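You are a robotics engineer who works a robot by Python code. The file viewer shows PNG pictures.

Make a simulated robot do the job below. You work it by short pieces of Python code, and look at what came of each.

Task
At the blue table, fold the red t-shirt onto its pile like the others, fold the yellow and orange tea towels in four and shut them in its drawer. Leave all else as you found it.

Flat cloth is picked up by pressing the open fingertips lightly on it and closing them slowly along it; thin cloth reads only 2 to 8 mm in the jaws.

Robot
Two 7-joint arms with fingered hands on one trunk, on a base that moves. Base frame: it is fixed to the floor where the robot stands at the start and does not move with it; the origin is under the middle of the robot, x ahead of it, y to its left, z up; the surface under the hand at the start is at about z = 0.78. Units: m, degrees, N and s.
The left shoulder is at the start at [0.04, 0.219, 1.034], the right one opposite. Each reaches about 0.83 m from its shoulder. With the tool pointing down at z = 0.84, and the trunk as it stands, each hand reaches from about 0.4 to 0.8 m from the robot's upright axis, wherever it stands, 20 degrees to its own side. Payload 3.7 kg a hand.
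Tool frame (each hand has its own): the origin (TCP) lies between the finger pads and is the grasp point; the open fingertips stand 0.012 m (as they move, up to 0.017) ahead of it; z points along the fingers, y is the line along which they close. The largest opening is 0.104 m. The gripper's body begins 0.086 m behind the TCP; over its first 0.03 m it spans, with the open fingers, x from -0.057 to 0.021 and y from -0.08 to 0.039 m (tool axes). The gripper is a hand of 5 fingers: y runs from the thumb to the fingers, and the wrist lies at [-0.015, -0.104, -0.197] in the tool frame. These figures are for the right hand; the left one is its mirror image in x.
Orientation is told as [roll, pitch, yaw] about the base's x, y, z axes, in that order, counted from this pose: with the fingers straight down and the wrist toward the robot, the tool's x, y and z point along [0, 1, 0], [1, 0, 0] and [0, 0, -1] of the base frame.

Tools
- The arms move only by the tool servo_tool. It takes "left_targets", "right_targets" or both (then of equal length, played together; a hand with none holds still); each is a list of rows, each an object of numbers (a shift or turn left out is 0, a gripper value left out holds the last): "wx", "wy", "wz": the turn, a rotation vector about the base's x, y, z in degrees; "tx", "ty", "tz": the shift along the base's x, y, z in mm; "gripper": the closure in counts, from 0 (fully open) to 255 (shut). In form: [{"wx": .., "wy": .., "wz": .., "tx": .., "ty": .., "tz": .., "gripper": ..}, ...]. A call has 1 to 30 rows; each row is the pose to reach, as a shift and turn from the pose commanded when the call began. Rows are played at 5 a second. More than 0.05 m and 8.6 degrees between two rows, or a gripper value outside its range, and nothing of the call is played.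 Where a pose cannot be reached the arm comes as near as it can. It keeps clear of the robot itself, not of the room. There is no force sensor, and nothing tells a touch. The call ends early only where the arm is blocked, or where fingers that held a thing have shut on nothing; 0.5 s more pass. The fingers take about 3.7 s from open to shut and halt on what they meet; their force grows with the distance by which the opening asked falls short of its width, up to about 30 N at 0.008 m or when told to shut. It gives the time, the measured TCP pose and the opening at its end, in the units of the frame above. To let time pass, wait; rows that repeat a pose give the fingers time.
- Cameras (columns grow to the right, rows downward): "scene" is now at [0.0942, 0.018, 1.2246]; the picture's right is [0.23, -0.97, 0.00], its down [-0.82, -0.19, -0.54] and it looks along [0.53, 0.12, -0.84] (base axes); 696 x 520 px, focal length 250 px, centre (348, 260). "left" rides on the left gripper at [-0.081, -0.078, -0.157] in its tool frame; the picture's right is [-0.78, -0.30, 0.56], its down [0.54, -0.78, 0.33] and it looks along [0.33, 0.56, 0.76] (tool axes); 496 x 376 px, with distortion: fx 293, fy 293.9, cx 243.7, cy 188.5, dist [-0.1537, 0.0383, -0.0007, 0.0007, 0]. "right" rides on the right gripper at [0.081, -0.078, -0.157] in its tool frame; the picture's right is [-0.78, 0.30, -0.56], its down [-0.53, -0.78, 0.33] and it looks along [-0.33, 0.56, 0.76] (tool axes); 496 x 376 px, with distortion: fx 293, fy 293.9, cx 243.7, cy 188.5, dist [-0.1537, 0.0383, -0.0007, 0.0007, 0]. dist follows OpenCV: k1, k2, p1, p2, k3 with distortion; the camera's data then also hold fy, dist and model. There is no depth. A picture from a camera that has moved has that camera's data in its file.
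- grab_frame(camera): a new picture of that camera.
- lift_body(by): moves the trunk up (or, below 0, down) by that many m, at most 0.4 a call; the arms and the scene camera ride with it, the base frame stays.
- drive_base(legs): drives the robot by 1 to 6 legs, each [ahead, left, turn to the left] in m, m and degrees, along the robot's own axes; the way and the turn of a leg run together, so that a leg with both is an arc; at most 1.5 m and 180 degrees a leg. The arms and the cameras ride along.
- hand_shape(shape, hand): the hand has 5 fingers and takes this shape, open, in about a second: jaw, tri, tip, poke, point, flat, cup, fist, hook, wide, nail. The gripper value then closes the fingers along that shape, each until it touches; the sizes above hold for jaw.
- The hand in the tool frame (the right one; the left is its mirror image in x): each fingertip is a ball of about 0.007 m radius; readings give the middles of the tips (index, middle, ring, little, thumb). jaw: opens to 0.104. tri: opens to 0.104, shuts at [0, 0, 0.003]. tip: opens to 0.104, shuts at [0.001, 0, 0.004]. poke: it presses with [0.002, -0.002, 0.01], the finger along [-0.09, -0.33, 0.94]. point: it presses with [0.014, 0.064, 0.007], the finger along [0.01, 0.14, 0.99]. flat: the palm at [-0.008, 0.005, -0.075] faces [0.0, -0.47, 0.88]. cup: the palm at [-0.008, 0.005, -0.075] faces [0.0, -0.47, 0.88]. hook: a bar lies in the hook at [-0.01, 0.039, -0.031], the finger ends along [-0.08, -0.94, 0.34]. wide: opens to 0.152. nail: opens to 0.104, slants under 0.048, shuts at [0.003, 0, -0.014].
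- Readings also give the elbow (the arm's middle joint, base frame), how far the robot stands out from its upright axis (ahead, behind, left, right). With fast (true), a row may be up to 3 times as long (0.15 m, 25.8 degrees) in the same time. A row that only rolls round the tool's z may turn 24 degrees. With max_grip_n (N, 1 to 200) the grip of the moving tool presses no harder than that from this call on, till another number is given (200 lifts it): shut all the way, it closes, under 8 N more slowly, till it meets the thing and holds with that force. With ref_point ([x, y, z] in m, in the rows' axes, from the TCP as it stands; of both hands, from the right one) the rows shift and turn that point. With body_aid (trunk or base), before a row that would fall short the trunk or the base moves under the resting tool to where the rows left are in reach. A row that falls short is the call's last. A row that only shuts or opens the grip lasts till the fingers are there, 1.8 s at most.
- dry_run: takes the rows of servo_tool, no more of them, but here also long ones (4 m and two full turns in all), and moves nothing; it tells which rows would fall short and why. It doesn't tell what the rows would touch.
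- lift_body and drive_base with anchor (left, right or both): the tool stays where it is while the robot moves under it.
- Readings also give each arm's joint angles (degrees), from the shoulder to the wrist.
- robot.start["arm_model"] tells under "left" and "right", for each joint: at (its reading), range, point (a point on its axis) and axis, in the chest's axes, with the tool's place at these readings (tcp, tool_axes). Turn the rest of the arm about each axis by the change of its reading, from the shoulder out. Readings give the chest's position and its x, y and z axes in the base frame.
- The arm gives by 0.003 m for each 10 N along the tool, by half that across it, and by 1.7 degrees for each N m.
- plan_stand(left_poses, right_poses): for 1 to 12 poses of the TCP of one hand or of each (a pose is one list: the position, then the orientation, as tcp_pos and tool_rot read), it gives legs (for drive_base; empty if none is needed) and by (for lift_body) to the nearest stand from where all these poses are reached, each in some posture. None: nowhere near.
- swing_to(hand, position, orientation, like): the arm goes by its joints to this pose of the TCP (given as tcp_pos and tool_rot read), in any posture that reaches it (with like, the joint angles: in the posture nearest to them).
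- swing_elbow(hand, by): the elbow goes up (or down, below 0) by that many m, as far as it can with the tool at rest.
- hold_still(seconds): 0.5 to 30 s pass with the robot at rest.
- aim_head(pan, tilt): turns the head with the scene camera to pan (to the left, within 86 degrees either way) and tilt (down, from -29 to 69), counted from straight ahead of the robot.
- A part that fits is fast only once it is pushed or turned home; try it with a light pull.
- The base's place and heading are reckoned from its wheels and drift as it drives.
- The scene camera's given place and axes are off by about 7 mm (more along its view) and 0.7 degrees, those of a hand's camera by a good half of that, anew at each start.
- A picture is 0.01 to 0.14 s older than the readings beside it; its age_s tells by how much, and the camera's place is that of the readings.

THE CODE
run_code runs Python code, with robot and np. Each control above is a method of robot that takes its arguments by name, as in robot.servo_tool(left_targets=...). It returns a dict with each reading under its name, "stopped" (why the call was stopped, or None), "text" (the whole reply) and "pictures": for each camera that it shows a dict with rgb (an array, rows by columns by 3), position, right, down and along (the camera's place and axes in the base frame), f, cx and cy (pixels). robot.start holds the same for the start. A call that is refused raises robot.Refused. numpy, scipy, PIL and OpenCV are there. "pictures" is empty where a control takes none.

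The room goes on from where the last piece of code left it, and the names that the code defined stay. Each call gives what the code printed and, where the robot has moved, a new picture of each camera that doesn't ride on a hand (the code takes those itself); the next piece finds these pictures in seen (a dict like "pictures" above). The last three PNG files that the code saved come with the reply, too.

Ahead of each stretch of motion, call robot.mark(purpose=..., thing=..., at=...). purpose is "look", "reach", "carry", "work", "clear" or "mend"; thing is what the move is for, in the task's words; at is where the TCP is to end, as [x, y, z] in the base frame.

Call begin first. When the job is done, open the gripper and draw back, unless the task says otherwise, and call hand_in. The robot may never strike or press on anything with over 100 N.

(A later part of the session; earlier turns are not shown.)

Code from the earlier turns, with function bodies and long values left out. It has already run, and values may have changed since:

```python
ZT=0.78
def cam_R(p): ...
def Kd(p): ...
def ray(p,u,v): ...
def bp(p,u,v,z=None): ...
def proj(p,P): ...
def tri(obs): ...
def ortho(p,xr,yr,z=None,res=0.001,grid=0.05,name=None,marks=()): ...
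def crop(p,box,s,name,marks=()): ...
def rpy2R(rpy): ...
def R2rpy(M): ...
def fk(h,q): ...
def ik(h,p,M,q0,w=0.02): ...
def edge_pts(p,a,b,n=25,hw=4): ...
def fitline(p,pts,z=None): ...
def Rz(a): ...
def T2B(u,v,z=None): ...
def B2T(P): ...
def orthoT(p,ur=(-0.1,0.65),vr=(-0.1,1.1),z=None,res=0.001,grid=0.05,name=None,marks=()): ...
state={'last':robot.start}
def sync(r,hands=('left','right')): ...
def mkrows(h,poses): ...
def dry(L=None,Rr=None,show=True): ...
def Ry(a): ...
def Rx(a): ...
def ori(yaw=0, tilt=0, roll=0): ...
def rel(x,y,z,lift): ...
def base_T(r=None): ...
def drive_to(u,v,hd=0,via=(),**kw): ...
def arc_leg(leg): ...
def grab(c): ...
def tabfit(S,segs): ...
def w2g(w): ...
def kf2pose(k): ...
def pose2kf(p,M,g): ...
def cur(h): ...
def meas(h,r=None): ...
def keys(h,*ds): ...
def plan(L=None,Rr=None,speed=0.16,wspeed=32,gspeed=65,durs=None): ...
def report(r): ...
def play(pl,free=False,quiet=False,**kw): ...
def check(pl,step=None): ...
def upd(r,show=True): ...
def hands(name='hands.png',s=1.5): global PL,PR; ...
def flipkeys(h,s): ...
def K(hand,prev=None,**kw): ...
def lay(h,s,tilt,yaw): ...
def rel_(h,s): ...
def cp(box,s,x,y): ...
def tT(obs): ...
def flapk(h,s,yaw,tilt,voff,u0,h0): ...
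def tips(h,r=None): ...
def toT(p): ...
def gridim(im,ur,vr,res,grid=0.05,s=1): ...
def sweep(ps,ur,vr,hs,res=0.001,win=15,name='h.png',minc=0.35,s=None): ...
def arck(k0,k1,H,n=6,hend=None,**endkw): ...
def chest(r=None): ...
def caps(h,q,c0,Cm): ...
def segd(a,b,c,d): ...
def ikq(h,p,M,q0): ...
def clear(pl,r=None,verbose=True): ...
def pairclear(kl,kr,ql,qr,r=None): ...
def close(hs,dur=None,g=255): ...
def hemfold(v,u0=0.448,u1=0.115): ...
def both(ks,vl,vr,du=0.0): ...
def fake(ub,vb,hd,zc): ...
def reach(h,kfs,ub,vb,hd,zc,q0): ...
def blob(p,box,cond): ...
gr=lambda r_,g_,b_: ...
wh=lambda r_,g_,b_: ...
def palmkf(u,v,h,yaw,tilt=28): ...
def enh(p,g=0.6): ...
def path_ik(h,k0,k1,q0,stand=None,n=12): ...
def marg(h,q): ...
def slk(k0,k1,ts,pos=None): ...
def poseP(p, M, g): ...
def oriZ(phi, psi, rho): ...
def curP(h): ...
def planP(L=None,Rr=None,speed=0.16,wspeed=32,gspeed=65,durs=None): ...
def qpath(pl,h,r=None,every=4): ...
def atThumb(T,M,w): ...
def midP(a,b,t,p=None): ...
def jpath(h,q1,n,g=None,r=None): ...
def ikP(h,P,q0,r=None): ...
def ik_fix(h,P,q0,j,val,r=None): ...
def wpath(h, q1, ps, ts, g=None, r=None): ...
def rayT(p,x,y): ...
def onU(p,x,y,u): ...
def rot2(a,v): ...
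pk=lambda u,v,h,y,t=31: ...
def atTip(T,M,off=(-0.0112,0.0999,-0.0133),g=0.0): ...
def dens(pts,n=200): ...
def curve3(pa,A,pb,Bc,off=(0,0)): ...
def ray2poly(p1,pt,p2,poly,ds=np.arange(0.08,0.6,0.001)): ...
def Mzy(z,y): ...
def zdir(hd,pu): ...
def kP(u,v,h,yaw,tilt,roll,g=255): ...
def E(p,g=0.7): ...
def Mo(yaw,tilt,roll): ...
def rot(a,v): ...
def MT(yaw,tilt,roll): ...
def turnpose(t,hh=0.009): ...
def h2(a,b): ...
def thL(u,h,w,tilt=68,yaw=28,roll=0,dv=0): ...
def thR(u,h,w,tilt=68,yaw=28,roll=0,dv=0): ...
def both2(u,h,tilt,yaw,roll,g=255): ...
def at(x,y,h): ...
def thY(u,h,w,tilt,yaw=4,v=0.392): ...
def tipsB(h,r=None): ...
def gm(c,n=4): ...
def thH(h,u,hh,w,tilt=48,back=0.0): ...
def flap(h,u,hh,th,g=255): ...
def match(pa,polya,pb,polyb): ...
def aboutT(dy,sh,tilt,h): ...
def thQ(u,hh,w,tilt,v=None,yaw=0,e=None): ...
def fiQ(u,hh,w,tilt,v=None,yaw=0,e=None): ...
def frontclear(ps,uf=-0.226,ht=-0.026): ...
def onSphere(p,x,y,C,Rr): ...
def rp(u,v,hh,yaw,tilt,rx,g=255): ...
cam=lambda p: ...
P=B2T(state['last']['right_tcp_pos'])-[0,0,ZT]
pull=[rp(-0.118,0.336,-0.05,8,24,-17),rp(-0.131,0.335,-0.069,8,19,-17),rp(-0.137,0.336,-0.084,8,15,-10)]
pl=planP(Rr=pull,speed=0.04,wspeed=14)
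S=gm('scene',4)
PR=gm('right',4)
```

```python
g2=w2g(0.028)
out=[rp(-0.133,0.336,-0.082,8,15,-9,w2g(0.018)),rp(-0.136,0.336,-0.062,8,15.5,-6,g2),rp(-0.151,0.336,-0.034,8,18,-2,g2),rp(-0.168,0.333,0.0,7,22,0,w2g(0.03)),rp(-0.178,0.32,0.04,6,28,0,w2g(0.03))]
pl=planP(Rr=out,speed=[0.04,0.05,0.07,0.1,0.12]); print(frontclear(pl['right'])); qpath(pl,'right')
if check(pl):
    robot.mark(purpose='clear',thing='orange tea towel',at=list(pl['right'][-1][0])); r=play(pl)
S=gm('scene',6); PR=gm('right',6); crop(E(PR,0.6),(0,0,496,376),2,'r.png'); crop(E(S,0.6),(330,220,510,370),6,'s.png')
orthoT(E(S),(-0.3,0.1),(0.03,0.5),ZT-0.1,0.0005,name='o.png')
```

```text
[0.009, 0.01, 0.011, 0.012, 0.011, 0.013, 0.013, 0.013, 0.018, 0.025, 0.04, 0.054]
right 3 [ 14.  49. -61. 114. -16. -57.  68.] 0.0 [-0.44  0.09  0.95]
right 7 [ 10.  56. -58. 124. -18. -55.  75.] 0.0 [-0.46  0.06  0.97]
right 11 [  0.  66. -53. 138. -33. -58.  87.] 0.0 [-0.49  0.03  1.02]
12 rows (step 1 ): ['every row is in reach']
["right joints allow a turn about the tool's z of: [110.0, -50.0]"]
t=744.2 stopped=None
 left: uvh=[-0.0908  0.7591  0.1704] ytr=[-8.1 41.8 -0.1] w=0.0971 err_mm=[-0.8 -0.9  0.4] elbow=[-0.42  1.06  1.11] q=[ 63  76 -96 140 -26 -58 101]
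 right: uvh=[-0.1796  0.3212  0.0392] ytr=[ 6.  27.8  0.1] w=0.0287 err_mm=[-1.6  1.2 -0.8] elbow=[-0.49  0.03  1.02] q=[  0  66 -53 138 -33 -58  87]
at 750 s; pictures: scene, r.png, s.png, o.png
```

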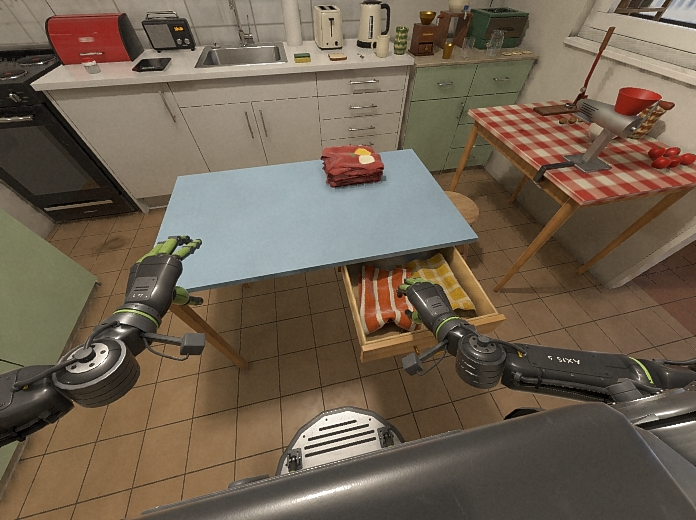

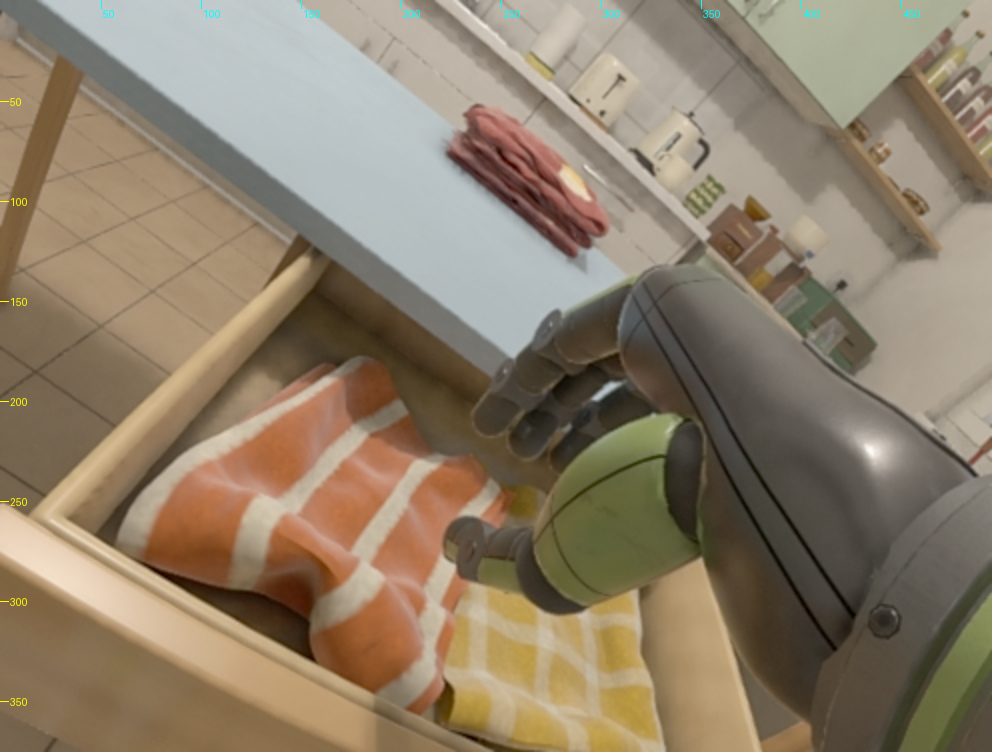

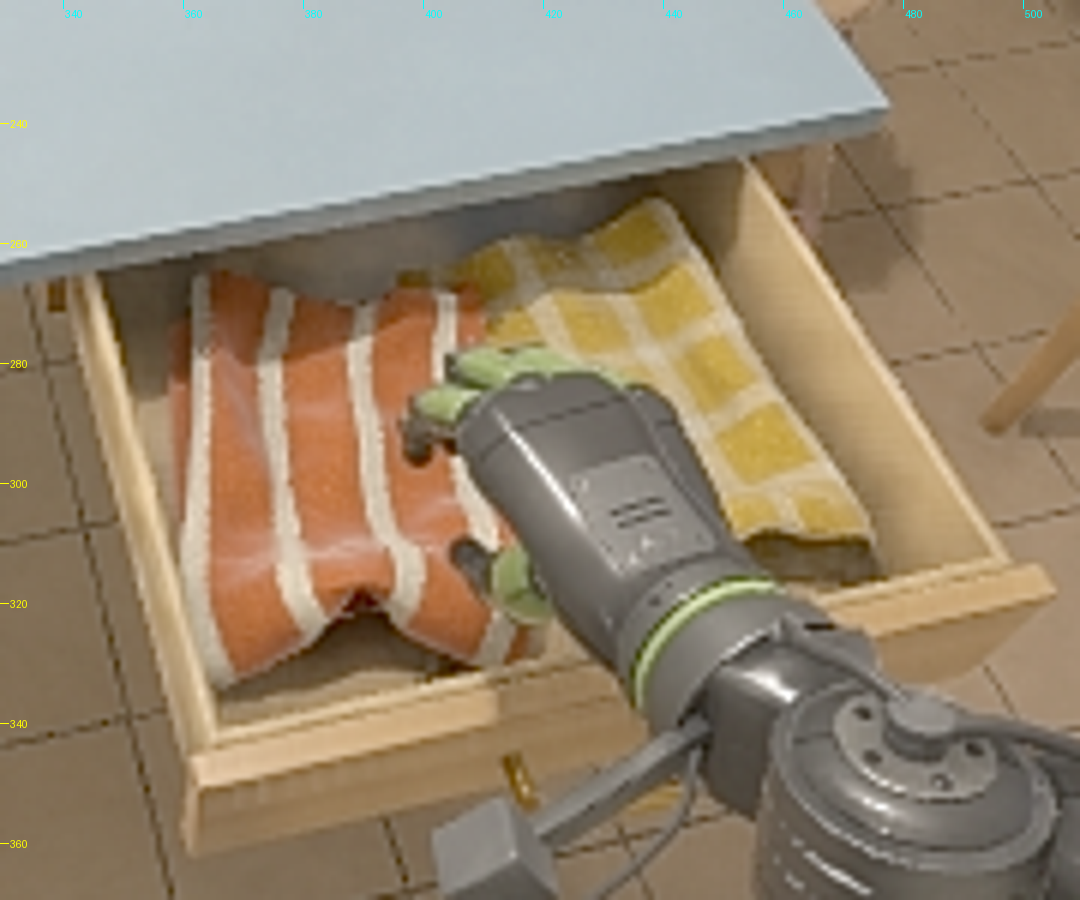

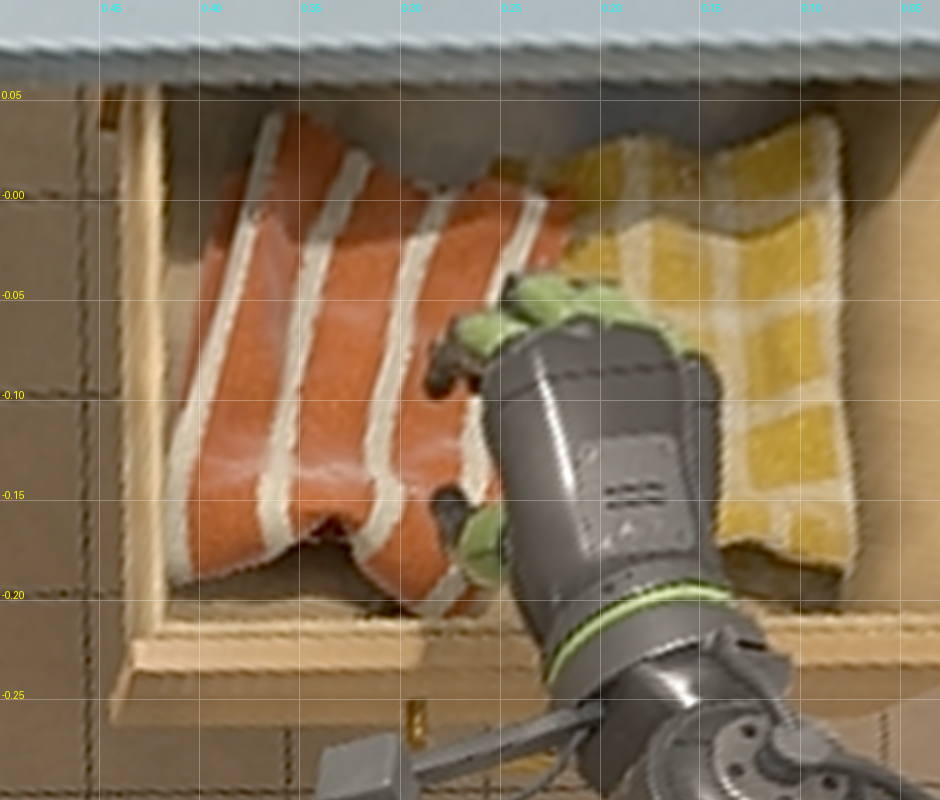

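```python
crop(E(PR,0.6),(40,160,280,376),5,'r.png')
print('stripe L top',tT([(S,378.5,317),(PR,130,251)]),'stripe L end',tT([(S,381,324.5),(PR,122,292)]),'stripe R top',tT([(S,398,314.5),(PR,187,287)]),'NL',tT([(S,366,333.5),(PR,58,272)]))
print('far L',tT([(S,363,265.5),(PR,178,179)]),'far R',tT([(S,404,268),(PR,246,243)]))
for px in [(160,287),(150,262)]:
    print(px,[onU(PR,*px,u).tolist() for u in (-0.19,-0.175,-0.16)])
print([onU(S,390,317.5,u).tolist() for u in (-0.2,-0.19,-0.175,-0.16)])
```

```text
stripe L top (array([-0.1773,  0.3769, -0.0321]), array([0.0029, 0.0029])) stripe L end (array([-0.18  ,  0.3638, -0.077 ]), array([0.0053, 0.0053])) stripe R top (array([-0.1885,  0.3297, -0.018 ]), array([0.0018, 0.0018])) NL (array([-0.1933,  0.4123, -0.0818]), array([0.0041, 0.0041]))
far L (array([ 0.0302,  0.3667, -0.083 ]), array([0.0004, 0.0004])) far R (array([-0.0116,  0.2411, -0.0769]), array([0.001, 0.001]))
(160, 287) [[-0.19, 0.343, -0.031], [-0.175, 0.338, -0.049], [-0.16, 0.333, -0.067]]
(150, 262) [[-0.19, 0.36, -0.015], [-0.175, 0.357, -0.031], [-0.16, 0.354, -0.047]]
[[-0.2, 0.36, 0.001], [-0.19, 0.353, -0.023], [-0.175, 0.343, -0.059], [-0.16, 0.333, -0.095]]
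at 750 s; pictures: r.png
```

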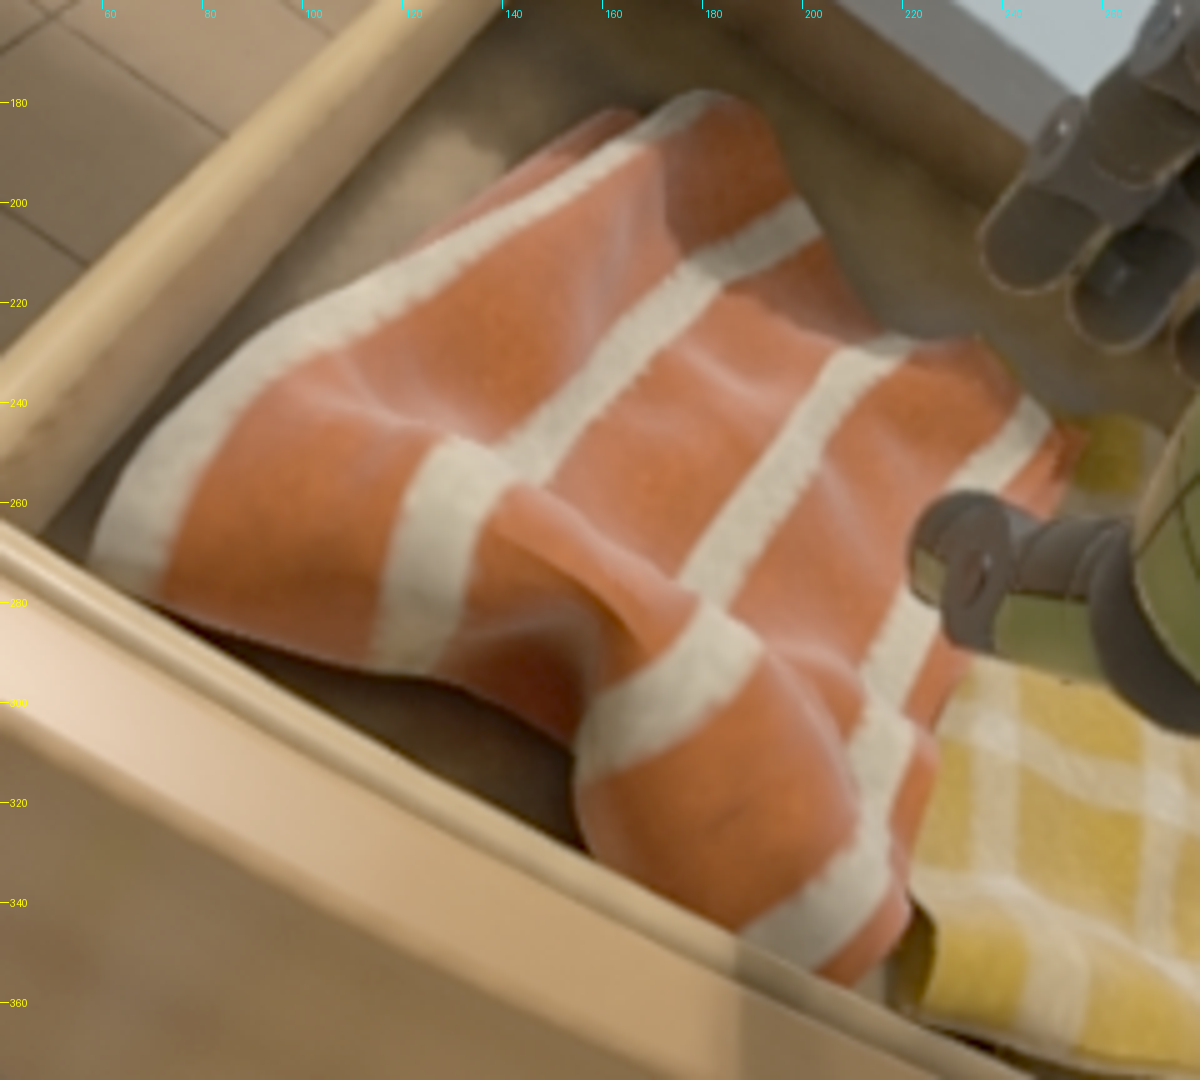

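```python
g6=w2g(0.06)
dn=[kP(-0.122,0.333,-0.005,1,10,0,w2g(0.055)),kP(-0.12,0.336,-0.052,0,2.5,0,g6),kP(-0.141,0.337,-0.08,0,0.8,0,g6),kP(-0.145,0.337,-0.094,0,0.6,0,g6)]
pl=planP(Rr=dn,speed=[0.12,0.09,0.05,0.035]); print(frontclear(pl['right'])); qpath(pl,'right')
if check(pl):
    robot.mark(purpose='mend',thing='orange tea towel',at=list(pl['right'][-1][0])); r=play(pl)
print(tips('right').round(4))
S=gm('scene',4); PR=gm('right',4); crop(E(PR,0.6),(0,0,496,376),2,'r.png'); crop(E(S,0.6),(330,220,510,370),6,'s.png')
```

```text
[0.052, 0.053, 0.055, 0.056, 0.054, 0.047, 0.041, 0.037, 0.03, 0.021, 0.016, 0.013, 0.011]
right 3 [ 18.  54. -54. 127.  -1. -65.  69.] 0.0 [-0.43  0.07  0.97]
right 7 [ 21.  48. -56. 115.   9. -65.  64.] 0.0002 [-0.41  0.09  0.95]
right 11 [ 17.  48. -58. 113.   5. -63.  67.] 0.0001 [-0.42  0.09  0.95]
right 12 [ 17.  47. -58. 112.   4. -62.  67.] 0.0001 [-0.43  0.09  0.94]
13 rows (step 1 ): ['every row is in reach']
["right joints allow a turn about the tool's z of: [100.0, -50.0]"]
t=755.0 stopped=None
 left: uvh=[-0.0909  0.7596  0.1704] ytr=[-8.1 41.8 -0.2] w=0.0971 err_mm=[-0.9 -0.4  0.4] elbow=[-0.42  1.06  1.11] q=[ 63  76 -96 140 -26 -58 101]
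 right: uvh=[-0.1449  0.3381 -0.092 ] ytr=[0.1 0.9 0.2] w=0.0600 err_mm=[0.1 1.1 2. ] elbow=[-0.43  0.09  0.94] q=[ 16  48 -58 113   4 -62  67]
[[-0.1081  0.343  -0.0955]
 [-0.1085  0.327  -0.0951]
 [-0.1082  0.3104 -0.0907]
 [-0.1059  0.2963 -0.0796]
 [-0.183   0.3378 -0.0956]]
at 759 s; pictures: scene, r.png, s.png
```

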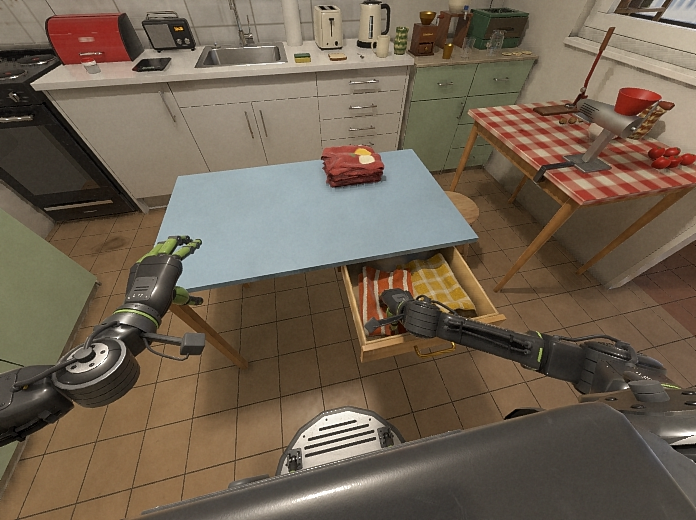

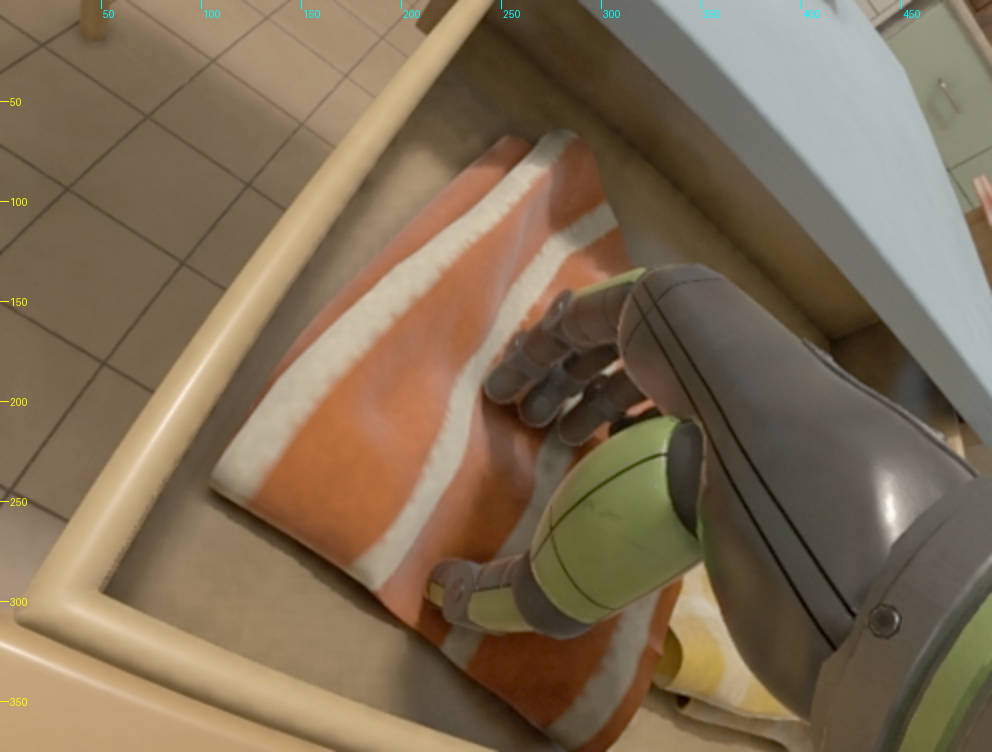

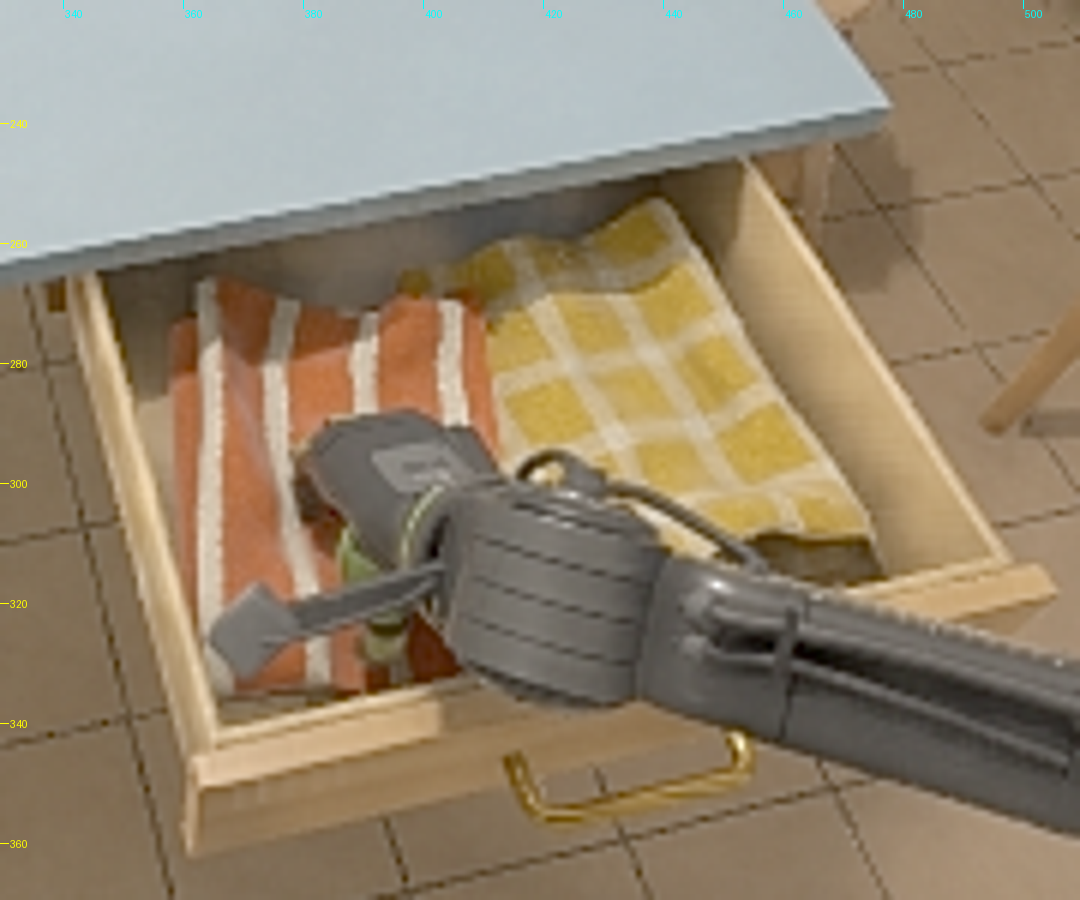

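```python
orthoT(E(PR),(-0.28,0.08),(0.18,0.48),ZT-0.095,0.0004,name='o.png')
```

```text
at 759 s; pictures: o.png
```

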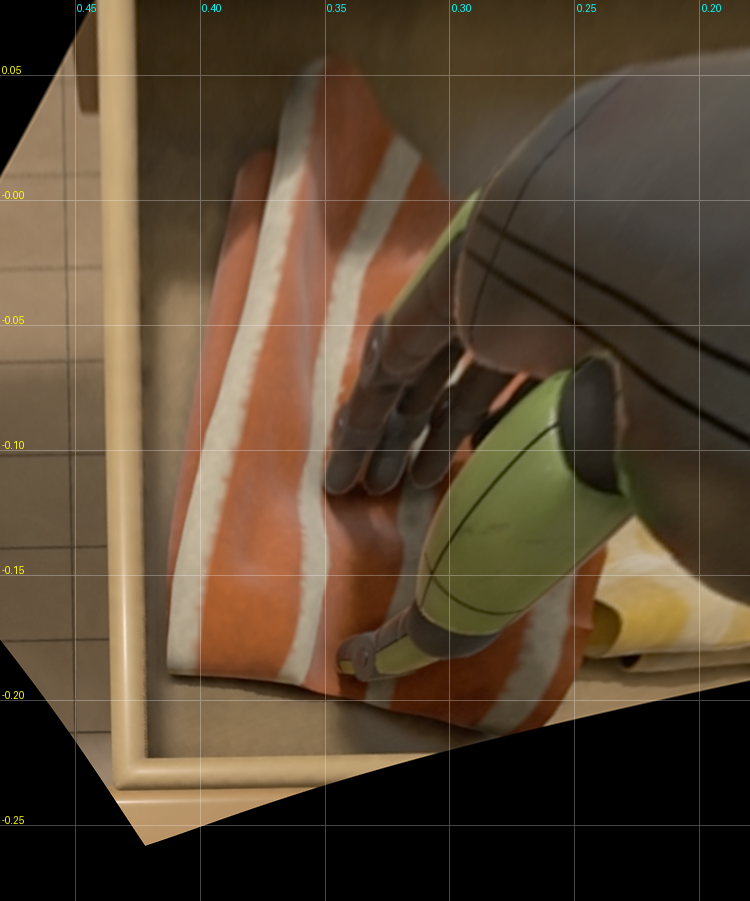

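```python
c=cur('right'); Tt=np.array([c[0]-0.038,c[1]])
def aboutT(dy,sh,tilt,h):
    y=c[3]+dy; p=Tt+np.array(sh)+0.038*np.array([np.cos(np.radians(y)),np.sin(np.radians(y))]); return np.array([p[0],p[1],h,y,tilt,0,g6])
ks=[aboutT(1,(0,0),0.5,-0.0953),aboutT(9.5,(0.003,0.0),0.5,-0.0953),aboutT(9.5,(0.005,0.0),2,-0.05)]
ks.append(np.array([-0.16,0.31,0.03,7,16,0,w2g(0.045)]))
plT=plan(Rr=ks,durs=[0.3,0.9,0.7,0.8]); check(plT); print(frontclear(plT['right']))
for vv,yw,t0 in [(0.15,-5,50),(0.15,10,45),(0.15,20,45)]:
    way=[kP(-0.23,0.23,0.04,yw/2,30,0,w2g(0.02)),kP(-0.29,vv+0.005,0.0,yw,t0-4,0,w2g(0.004)),kP(-0.287,vv,-0.07,yw,t0,0,255),kP(-0.15,vv+0.004,-0.073,yw,58,0,255),kP(0.005,vv+0.007,-0.078,yw,68,0,255)]
    pl={'right':plT['right']+way}; print(vv,yw,t0); check(pl)
    r0=state['last']; c0,Cm=chest(r0); q=np.array(r0['right_joint angles'])
    for i,p in enumerate(pl['right']):
        q,e=ikq('right',Cm.T@(p[0]-c0),Cm.T@p[1],q)
        if i>=len(plT['right'])-1: print(q.round(0),round(e,4),B2T(c0+Cm@fk('right',q)[2][3]).round(2))
```

```text
14 rows (step 1 ): ['every row is in reach']
[0.011, 0.011, 0.011, 0.011, 0.012, 0.012, 0.013, 0.014, 0.016, 0.021, 0.026, 0.034, 0.044, 0.052]
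0.15 -5 50
19 rows (step 1 ): ['every row is in reach']
[ 11.  67. -52. 135.  -5. -57.  74.] 0.0 [-0.46  0.03  1.03]
[-18.  84. -50. 139. -52. -65. 117.] 0.0 [-0.5   0.    1.11]
[-29.  80. -58. 117. -85. -83. 144.] 0.0 [-0.53  0.01  1.09]
[-25.  65. -58.  97. -93. -79. 151.] 0.0 [-0.56  0.04  1.02]
[ -8.  55. -53.  84. -96. -67. 153.] 0.0 [-0.52  0.07  0.96]
[  18.   34.  -56.   45. -110.  -64.  171.] 0.0 [-0.41  0.15  0.9 ]
0.15 10 45
19 rows (step 1 ): ['right hand would fall short: row 19 (row 19: joint 7 at its end (1 is at the shoulder); short by 0.096 m and 6.0 degrees; another posture of the arm reaches the last pose; with body_aid the robot looks for a place from which the rows are in reach)']
[ 11.  67. -52. 135.  -5. -57.  74.] 0.0 [-0.46  0.03  1.03]
[-18.  90. -51. 137. -58. -58. 123.] 0.0 [-0.5  -0.    1.14]
[-27.  89. -61. 114. -94. -73. 155.] 0.0 [-0.5  -0.    1.13]
[ -24.   73.  -59.   95. -103.  -70.  161.] 0.0 [-0.54  0.02  1.05]
[  -6.   58.  -54.   76. -114.  -63.  172.] 0.0 [-0.51  0.06  0.98]
[  29.   36.  -83.   31. -107.  -73.  172.] 0.0654 [-0.37  0.15  0.93]
0.15 20 45
19 rows (step 1 ): ['right hand would fall short: row 18, 19 (row 18: joint 7 at its end (1 is at the shoulder); short by 0.04 m and 4.0 degrees; the last pose is in reach with the trunk moved by -0.1 m; with body_aid the robot looks for a place from which the rows are in reach)']
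[ 11.  67. -52. 135.  -5. -57.  74.] 0.0 [-0.46  0.03  1.03]
[-17.  92. -52. 135. -63. -53. 128.] 0.0001 [-0.49 -0.    1.15]
[ -25.   91.  -62.  109. -104.  -69.  163.] 0.0001 [-0.5  -0.    1.14]
[ -22.   74.  -59.   90. -114.  -68.  170.] 0.0 [-0.53  0.01  1.06]
[  12.   61.  -80.   69. -114.  -72.  172.] 0.0304 [-0.46  0.05  1.  ]
[  33.   30.  -93.   13. -111.  -80.  172.] 0.1243 [-0.35  0.17  0.92]
at 762 s; pictures: scene
```

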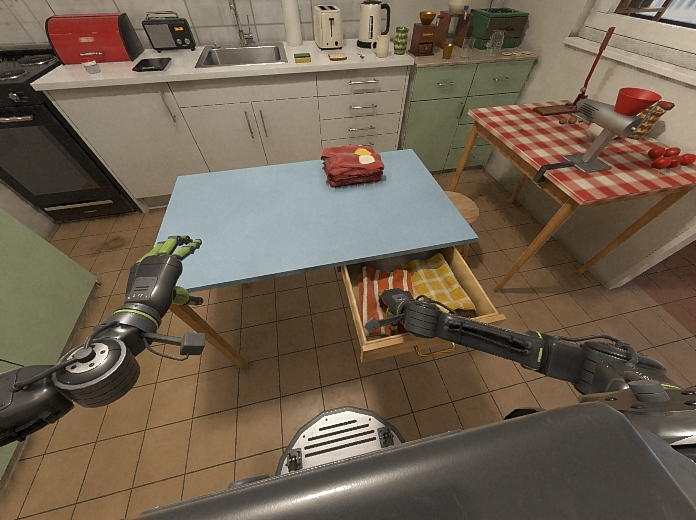

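```python
ks[-1]=np.array([-0.165,0.30,0.03,3,18,0,w2g(0.045)])
ks.append(np.array([-0.235,0.215,0.045,-5,32,0,w2g(0.02)]))
plT=plan(Rr=ks,durs=[0.3,0.9,0.7,0.8,0.8]); print(frontclear(plT['right']))
if check(plT): r=play(plT)
S=gm('scene',6); PR=gm('right',6); crop(E(PR,0.6),(0,0,496,376),2,'r.png'); crop(E(S,0.6),(330,220,510,370),6,'s.png')
orthoT(E(S),(-0.3,0.1),(0.03,0.5),ZT-0.1,0.0005,name='o.png')
```

```text
[0.011, 0.011, 0.011, 0.011, 0.012, 0.012, 0.013, 0.014, 0.016, 0.022, 0.027, 0.036, 0.044, 0.049, 0.048, 0.05, 0.053, 0.055]
18 rows (step 1 ): ['every row is in reach']
["right joints allow a turn about the tool's z of: [120.0, -150.0]"]
t=769.3 stopped=None
 left: uvh=[-0.0912  0.7586  0.1705] ytr=[-8.1 41.8 -0.1] w=0.0971 err_mm=[-1.2 -1.4  0.5] elbow=[-0.42  1.06  1.11] q=[ 63  76 -96 140 -25 -58 101]
 right: uvh=[-0.2353  0.216   0.0448] ytr=[-4.9 31.9  0.1] w=0.0186 err_mm=[-0.3  1.  -0.2] elbow=[-0.5  -0.    1.12] q=[-18  87 -53 139 -55 -69 121]
at 775 s; pictures: scene, r.png, s.png, o.png
```

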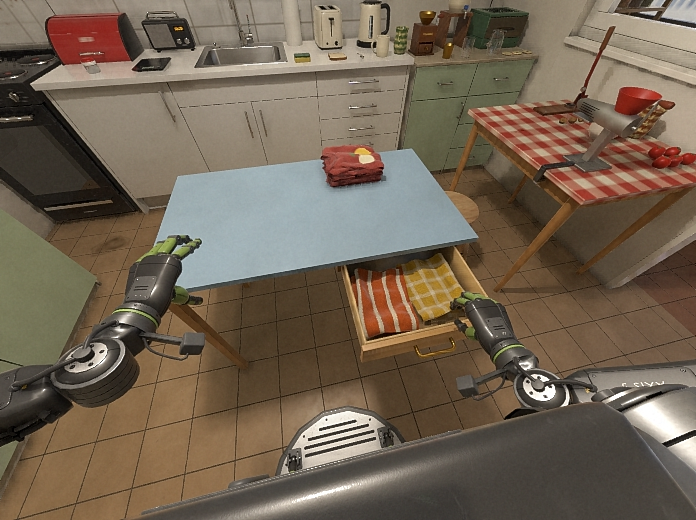

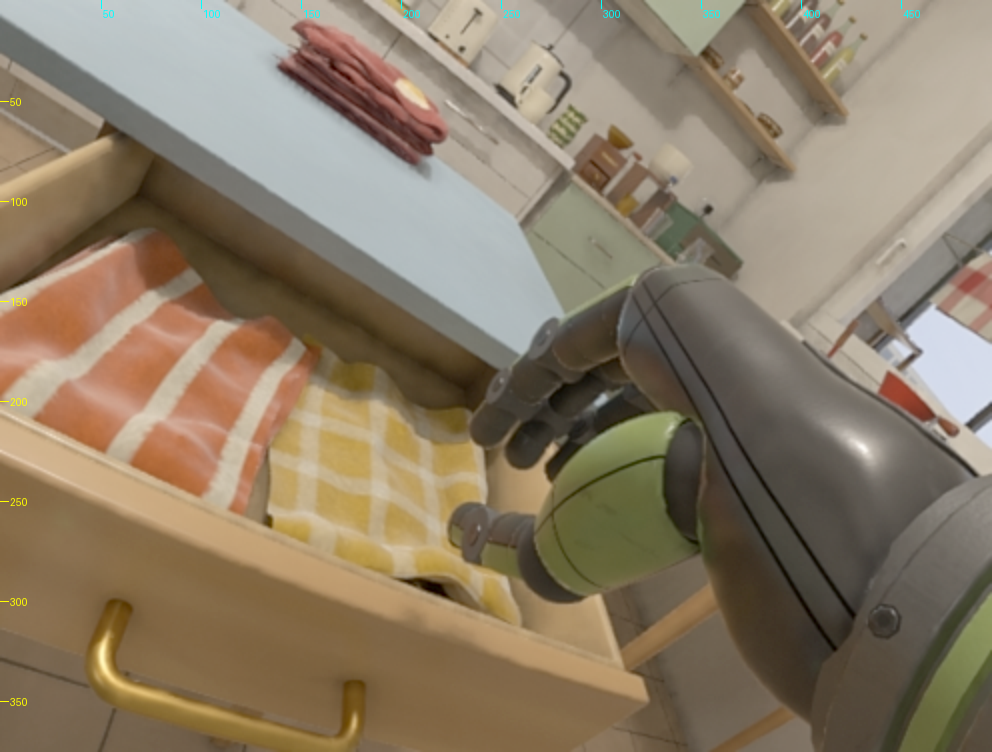

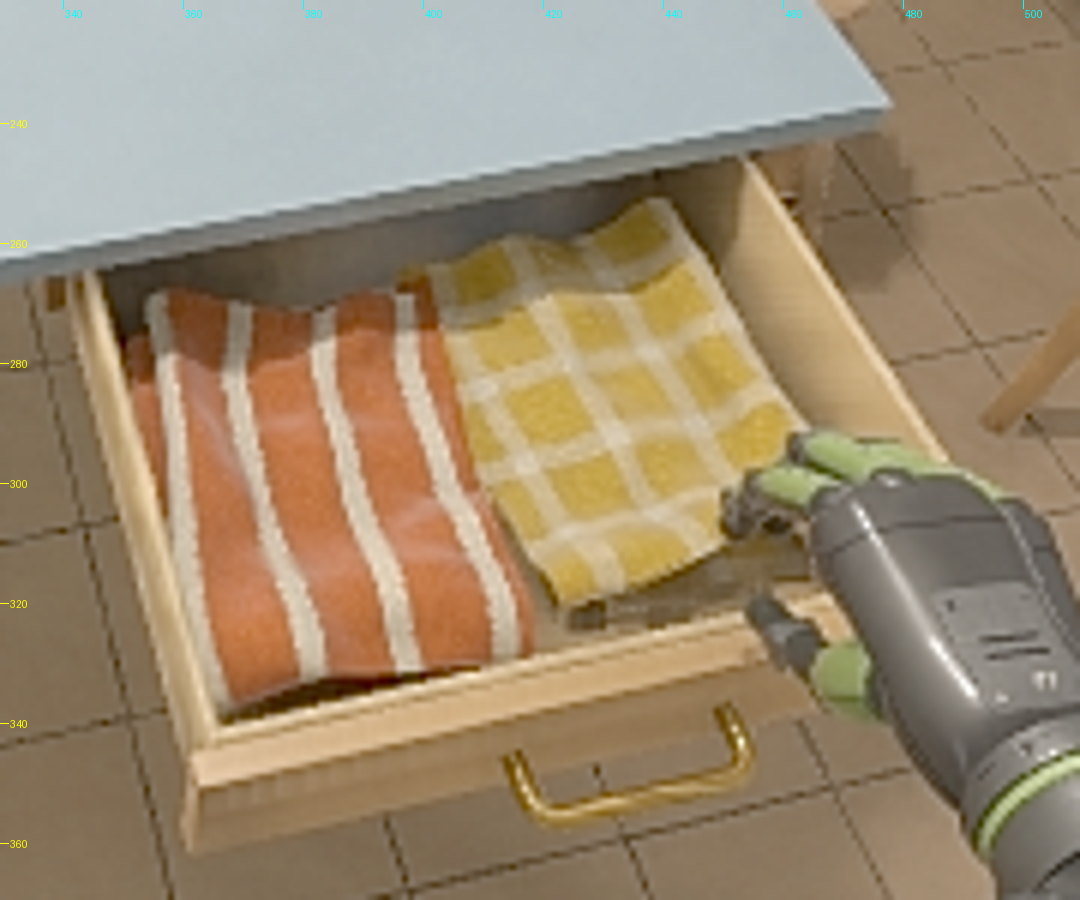

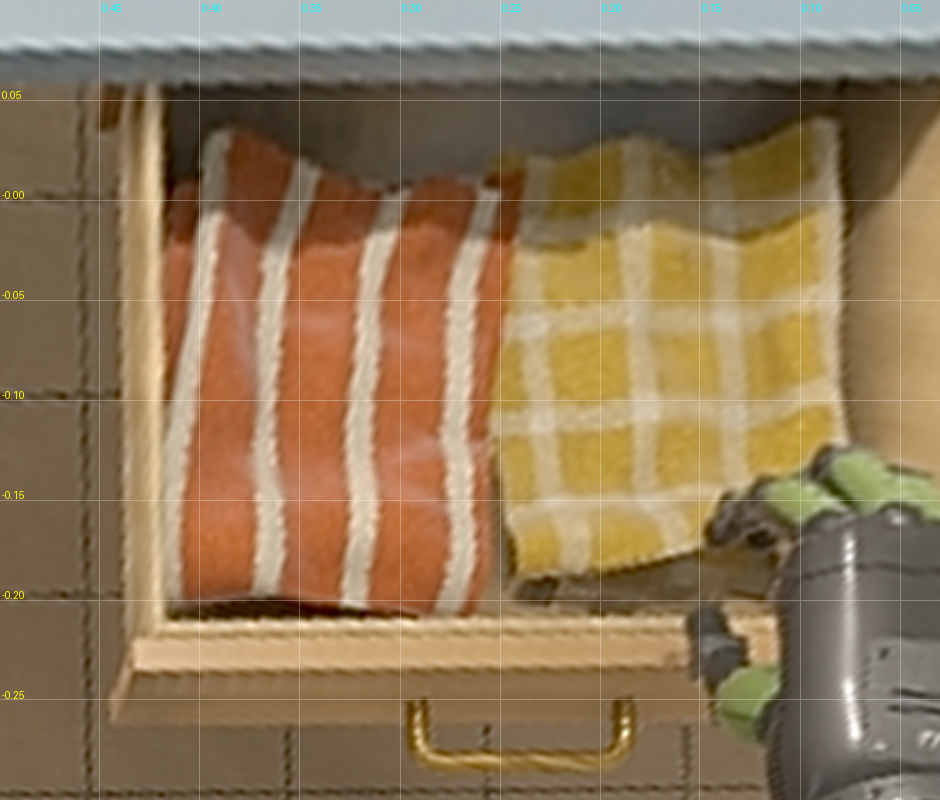

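```python
print('posts',tT([(S,415,345),(PR,60,301)]),tT([(S,450,337.5),(PR,177,341)]),'panel top right corner',B2T(bp(PR,323,352,ZT-0.026)).round(3),B2T(bp(PR,0,226,ZT-0.026)).round(3))
vv=0.152; yw=-12
way=[kP(-0.287,0.175,0.005,-10,42,0,w2g(0.006)),kP(-0.288,vv,-0.05,yw,48,0,255),kP(-0.272,vv,-0.072,yw,50,0,255),kP(-0.14,vv+0.003,-0.075,yw,55,0,255),kP(-0.025,vv+0.006,-0.078,yw,60,0,255),kP(-0.003,vv+0.007,-0.078,yw,60,0,255)]
plC=planP(Rr=way,speed=[0.11,0.1,0.06,0.09,0.09,0.04]); check(plC); qpath(plC,'right',every=3); clear(plC)
check({'right':plC['right'][::3]+[kP(0.018,vv+0.007,-0.078,yw,60,0,255)]})
print([ (B2T(p[0])-[0,0,ZT]).round(3).tolist() for p in plC['right'][:10]])
```

```text
posts (array([-0.2572,  0.2992, -0.0603]), array([0.0055, 0.0055])) (array([-0.2691,  0.2194, -0.0331]), array([0.0015, 0.0015])) panel top right corner [-0.242  0.058  0.754] [-0.245  0.347  0.754]
26 rows (step 1 ): ['every row is in reach']
right 2 [-26.  81. -59. 128. -75. -82. 133.] 0.0 [-0.52  0.    1.09]
right 5 [-25.  70. -60. 110. -83. -84. 141.] 0.0 [-0.55  0.02  1.04]
right 8 [-21.  63. -59. 100. -86. -81. 144.] 0.0002 [-0.55  0.04  1.  ]
right 11 [-16.  60. -58.  96. -85. -77. 144.] 0.0 [-0.54  0.05  0.99]
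right 14 [ -9.  56. -56.  92. -84. -71. 143.] 0.0 [-0.52  0.06  0.97]
right 17 [ -1.  51. -55.  84. -85. -66. 144.] 0.0 [-0.49  0.08  0.95]
right 20 [  7.  45. -55.  73. -88. -62. 147.] 0.0 [-0.46  0.1   0.93]
right 23 [ 13.  41. -56.  66. -90. -59. 149.] 0.0002 [-0.43  0.12  0.92]
right 25 [ 15.  40. -56.  63. -90. -58. 150.] 0.0001 [-0.42  0.13  0.91]
arm-arm (np.float64(0.318), (0, 'Lupper', 'Rupper')) table (np.float64(0.037), (25, 'Rpalm')) ikerr 0.0003
10 rows (step 1 ): ['every row is in reach']
[[-0.248, 0.206, 0.037], [-0.268, 0.194, 0.026], [-0.283, 0.181, 0.013], [-0.287, 0.171, -0.001], [-0.288, 0.161, -0.02], [-0.288, 0.154, -0.04], [-0.288, 0.152, -0.054], [-0.281, 0.152, -0.066], [-0.272, 0.152, -0.072], [-0.261, 0.152, -0.073]]
at 777 s; pictures: scene
```

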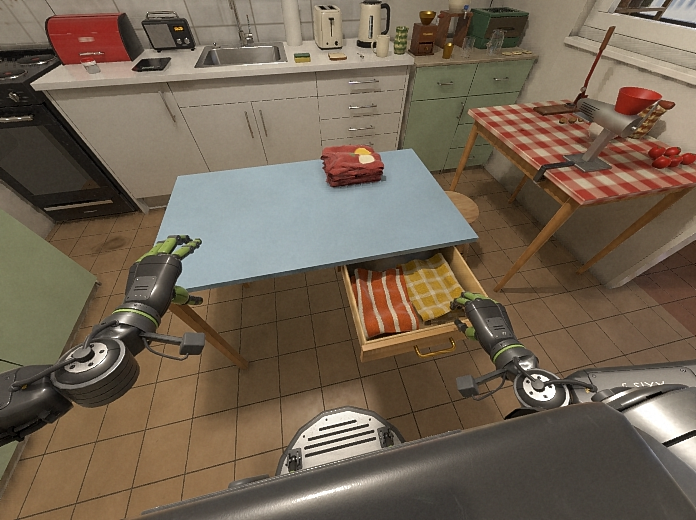

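```python
vv=0.146
way=[kP(-0.287,0.17,0.005,-10,42,0,w2g(0.006)),kP(-0.288,vv,-0.05,yw,48,0,255),kP(-0.272,vv,-0.072,yw,50,0,255)]
pl=planP(Rr=way,speed=[0.11,0.1,0.06])
if check(pl):
    robot.mark(purpose='reach',thing='drawer',at=list(way[-1][0])); r=play(pl,quiet=True)
    if not state['bad']:
        way=[kP(-0.25,vv,-0.073,yw,51,0,255),kP(-0.14,vv+0.003,-0.075,yw,55,0,255),kP(-0.025,vv+0.006,-0.078,yw,60,0,255),kP(-0.002,vv+0.007,-0.078,yw,60,0,255)]
        pl=planP(Rr=way,speed=[0.05,0.085,0.085,0.035])
        if check(pl):
            robot.mark(purpose='work',thing='drawer',at=list(T2B(0.008,vv+0.007,ZT-0.078))); r=play(pl)
S=gm('scene',4); PR=gm('right',4); crop(E(PR,0.55),(0,0,496,376),2,'r.png'); crop(E(S,0.6),(320,210,510,340),6,'s.png')
```

```text
9 rows (step 1 ): ['every row is in reach']
["right joints allow a turn about the tool's z of: [220.0, -120.0]"]
19 rows (step 1 ): ['every row is in reach']
["right joints allow a turn about the tool's z of: [310.0, -150.0]"]
t=786.7 stopped=None
 left: uvh=[-0.0919  0.7588  0.171 ] ytr=[-8.1 41.9 -0.1] w=0.0971 err_mm=[-1.9 -1.2  1. ] elbow=[-0.42  1.06  1.11] q=[ 63  76 -96 140 -26 -58 101]
 right: uvh=[-0.0068  0.1527 -0.0775] ytr=[-12.2  59.9   0.3] w=0.0006 err_mm=[-4.8 -0.3  0.5] elbow=[-0.42  0.12  0.92] q=[ 16  41 -58  63 -89 -59 151]
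at 790 s; pictures: scene, r.png, s.png
```

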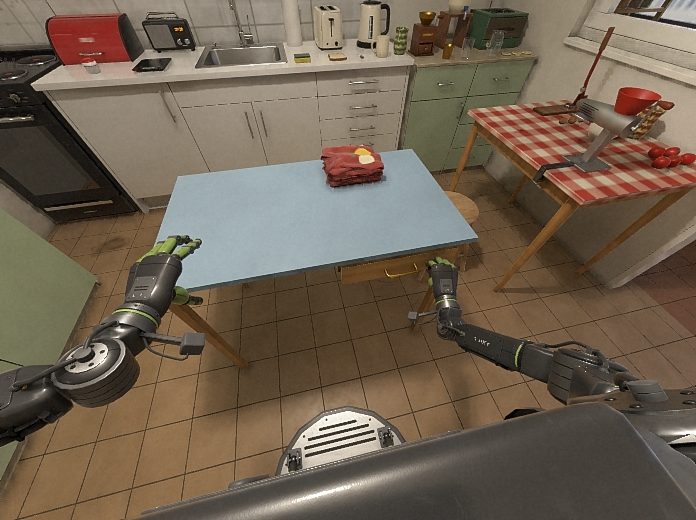

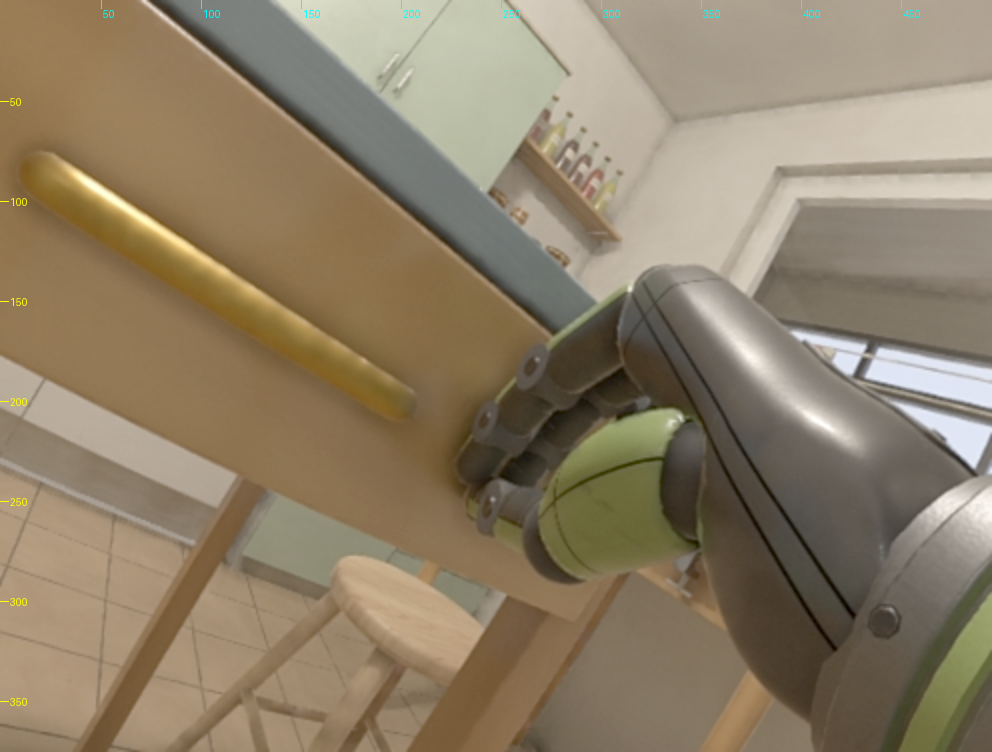

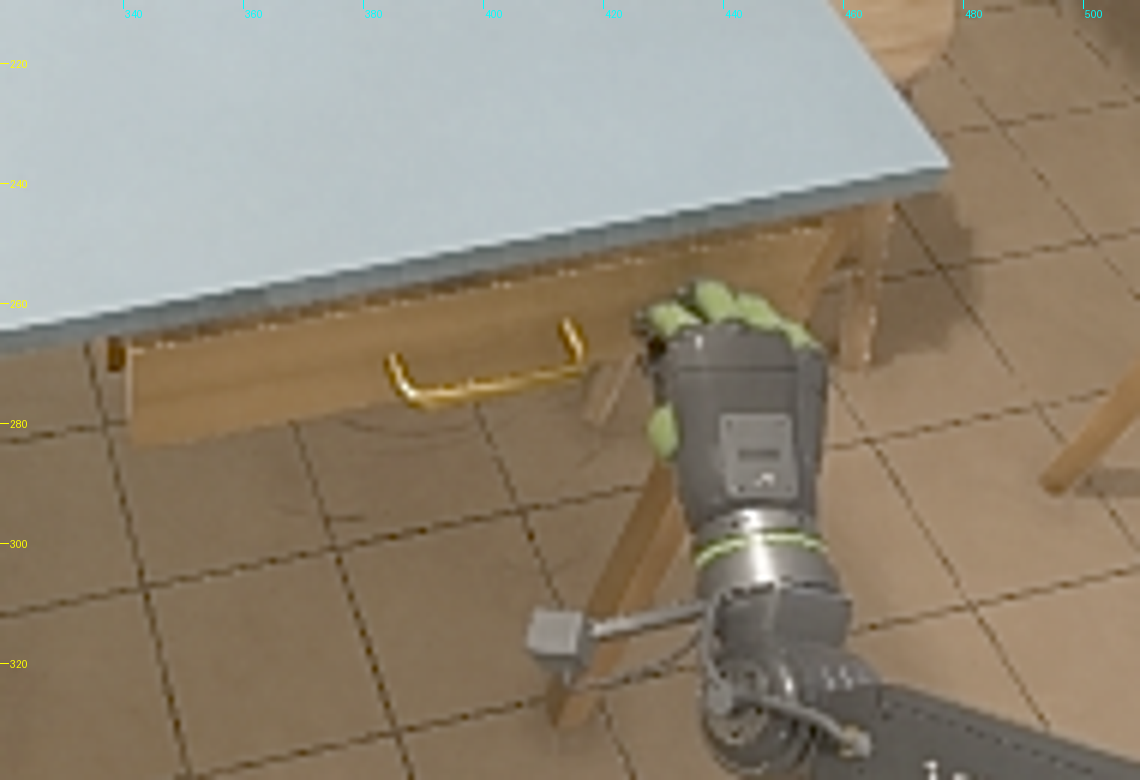

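```python
for uu in (0.008,0.015,0.020):
    m0=meas('right',state['last'])[0]; c0_=cur('right')[0]
    pl=planP(Rr=[kP(uu,vv+0.007,-0.078,yw,60,0,255)],durs=[0.4])
    r=play(pl,quiet=True); m=meas('right',r)[0]
    print('cmd',uu,'tcp',round(m,4),'err',round((m-uu)*1000,1),'moved',round((m-m0)*1000,1),'of',round((uu-c0_)*1000,1),r['stopped'])
    if state['bad'] or (m-m0)<0.5*(uu-c0_) or uu-m>0.0085: break
report(r)
S=gm('scene',4); PR=gm('right',4); crop(E(PR,0.55),(0,0,496,376),2,'r.png'); crop(E(S,0.6),(320,210,510,340),6,'s.png')
```

```text
["right joints allow a turn about the tool's z of: [310.0, -140.0]"]
cmd 0.008 tcp 0.0033 err -4.7 moved 10.1 of 10.0 None
["right joints allow a turn about the tool's z of: [310.0, -140.0]"]
cmd 0.015 tcp 0.0105 err -4.5 moved 7.2 of 7.0 None
["right joints allow a turn about the tool's z of: [310.0, -140.0]"]
cmd 0.02 tcp 0.0138 err -6.2 moved 3.3 of 5.0 None
t=795.6 stopped=None
 left: uvh=[-0.0925  0.7588  0.1713] ytr=[-8.1 41.9 -0.1] w=0.0971 err_mm=[-2.5 -1.2  1.3] elbow=[-0.42  1.06  1.11] q=[ 63  76 -96 140 -26 -58 101]
 right: uvh=[ 0.0138  0.1527 -0.0769] ytr=[-12.1  60.    0.2] w=0.0017 err_mm=[-6.2 -0.3  1.1] elbow=[-0.41  0.13  0.92] q=[ 19  39 -59  59 -90 -57 153]
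at 799 s; pictures: scene, r.png, s.png
```

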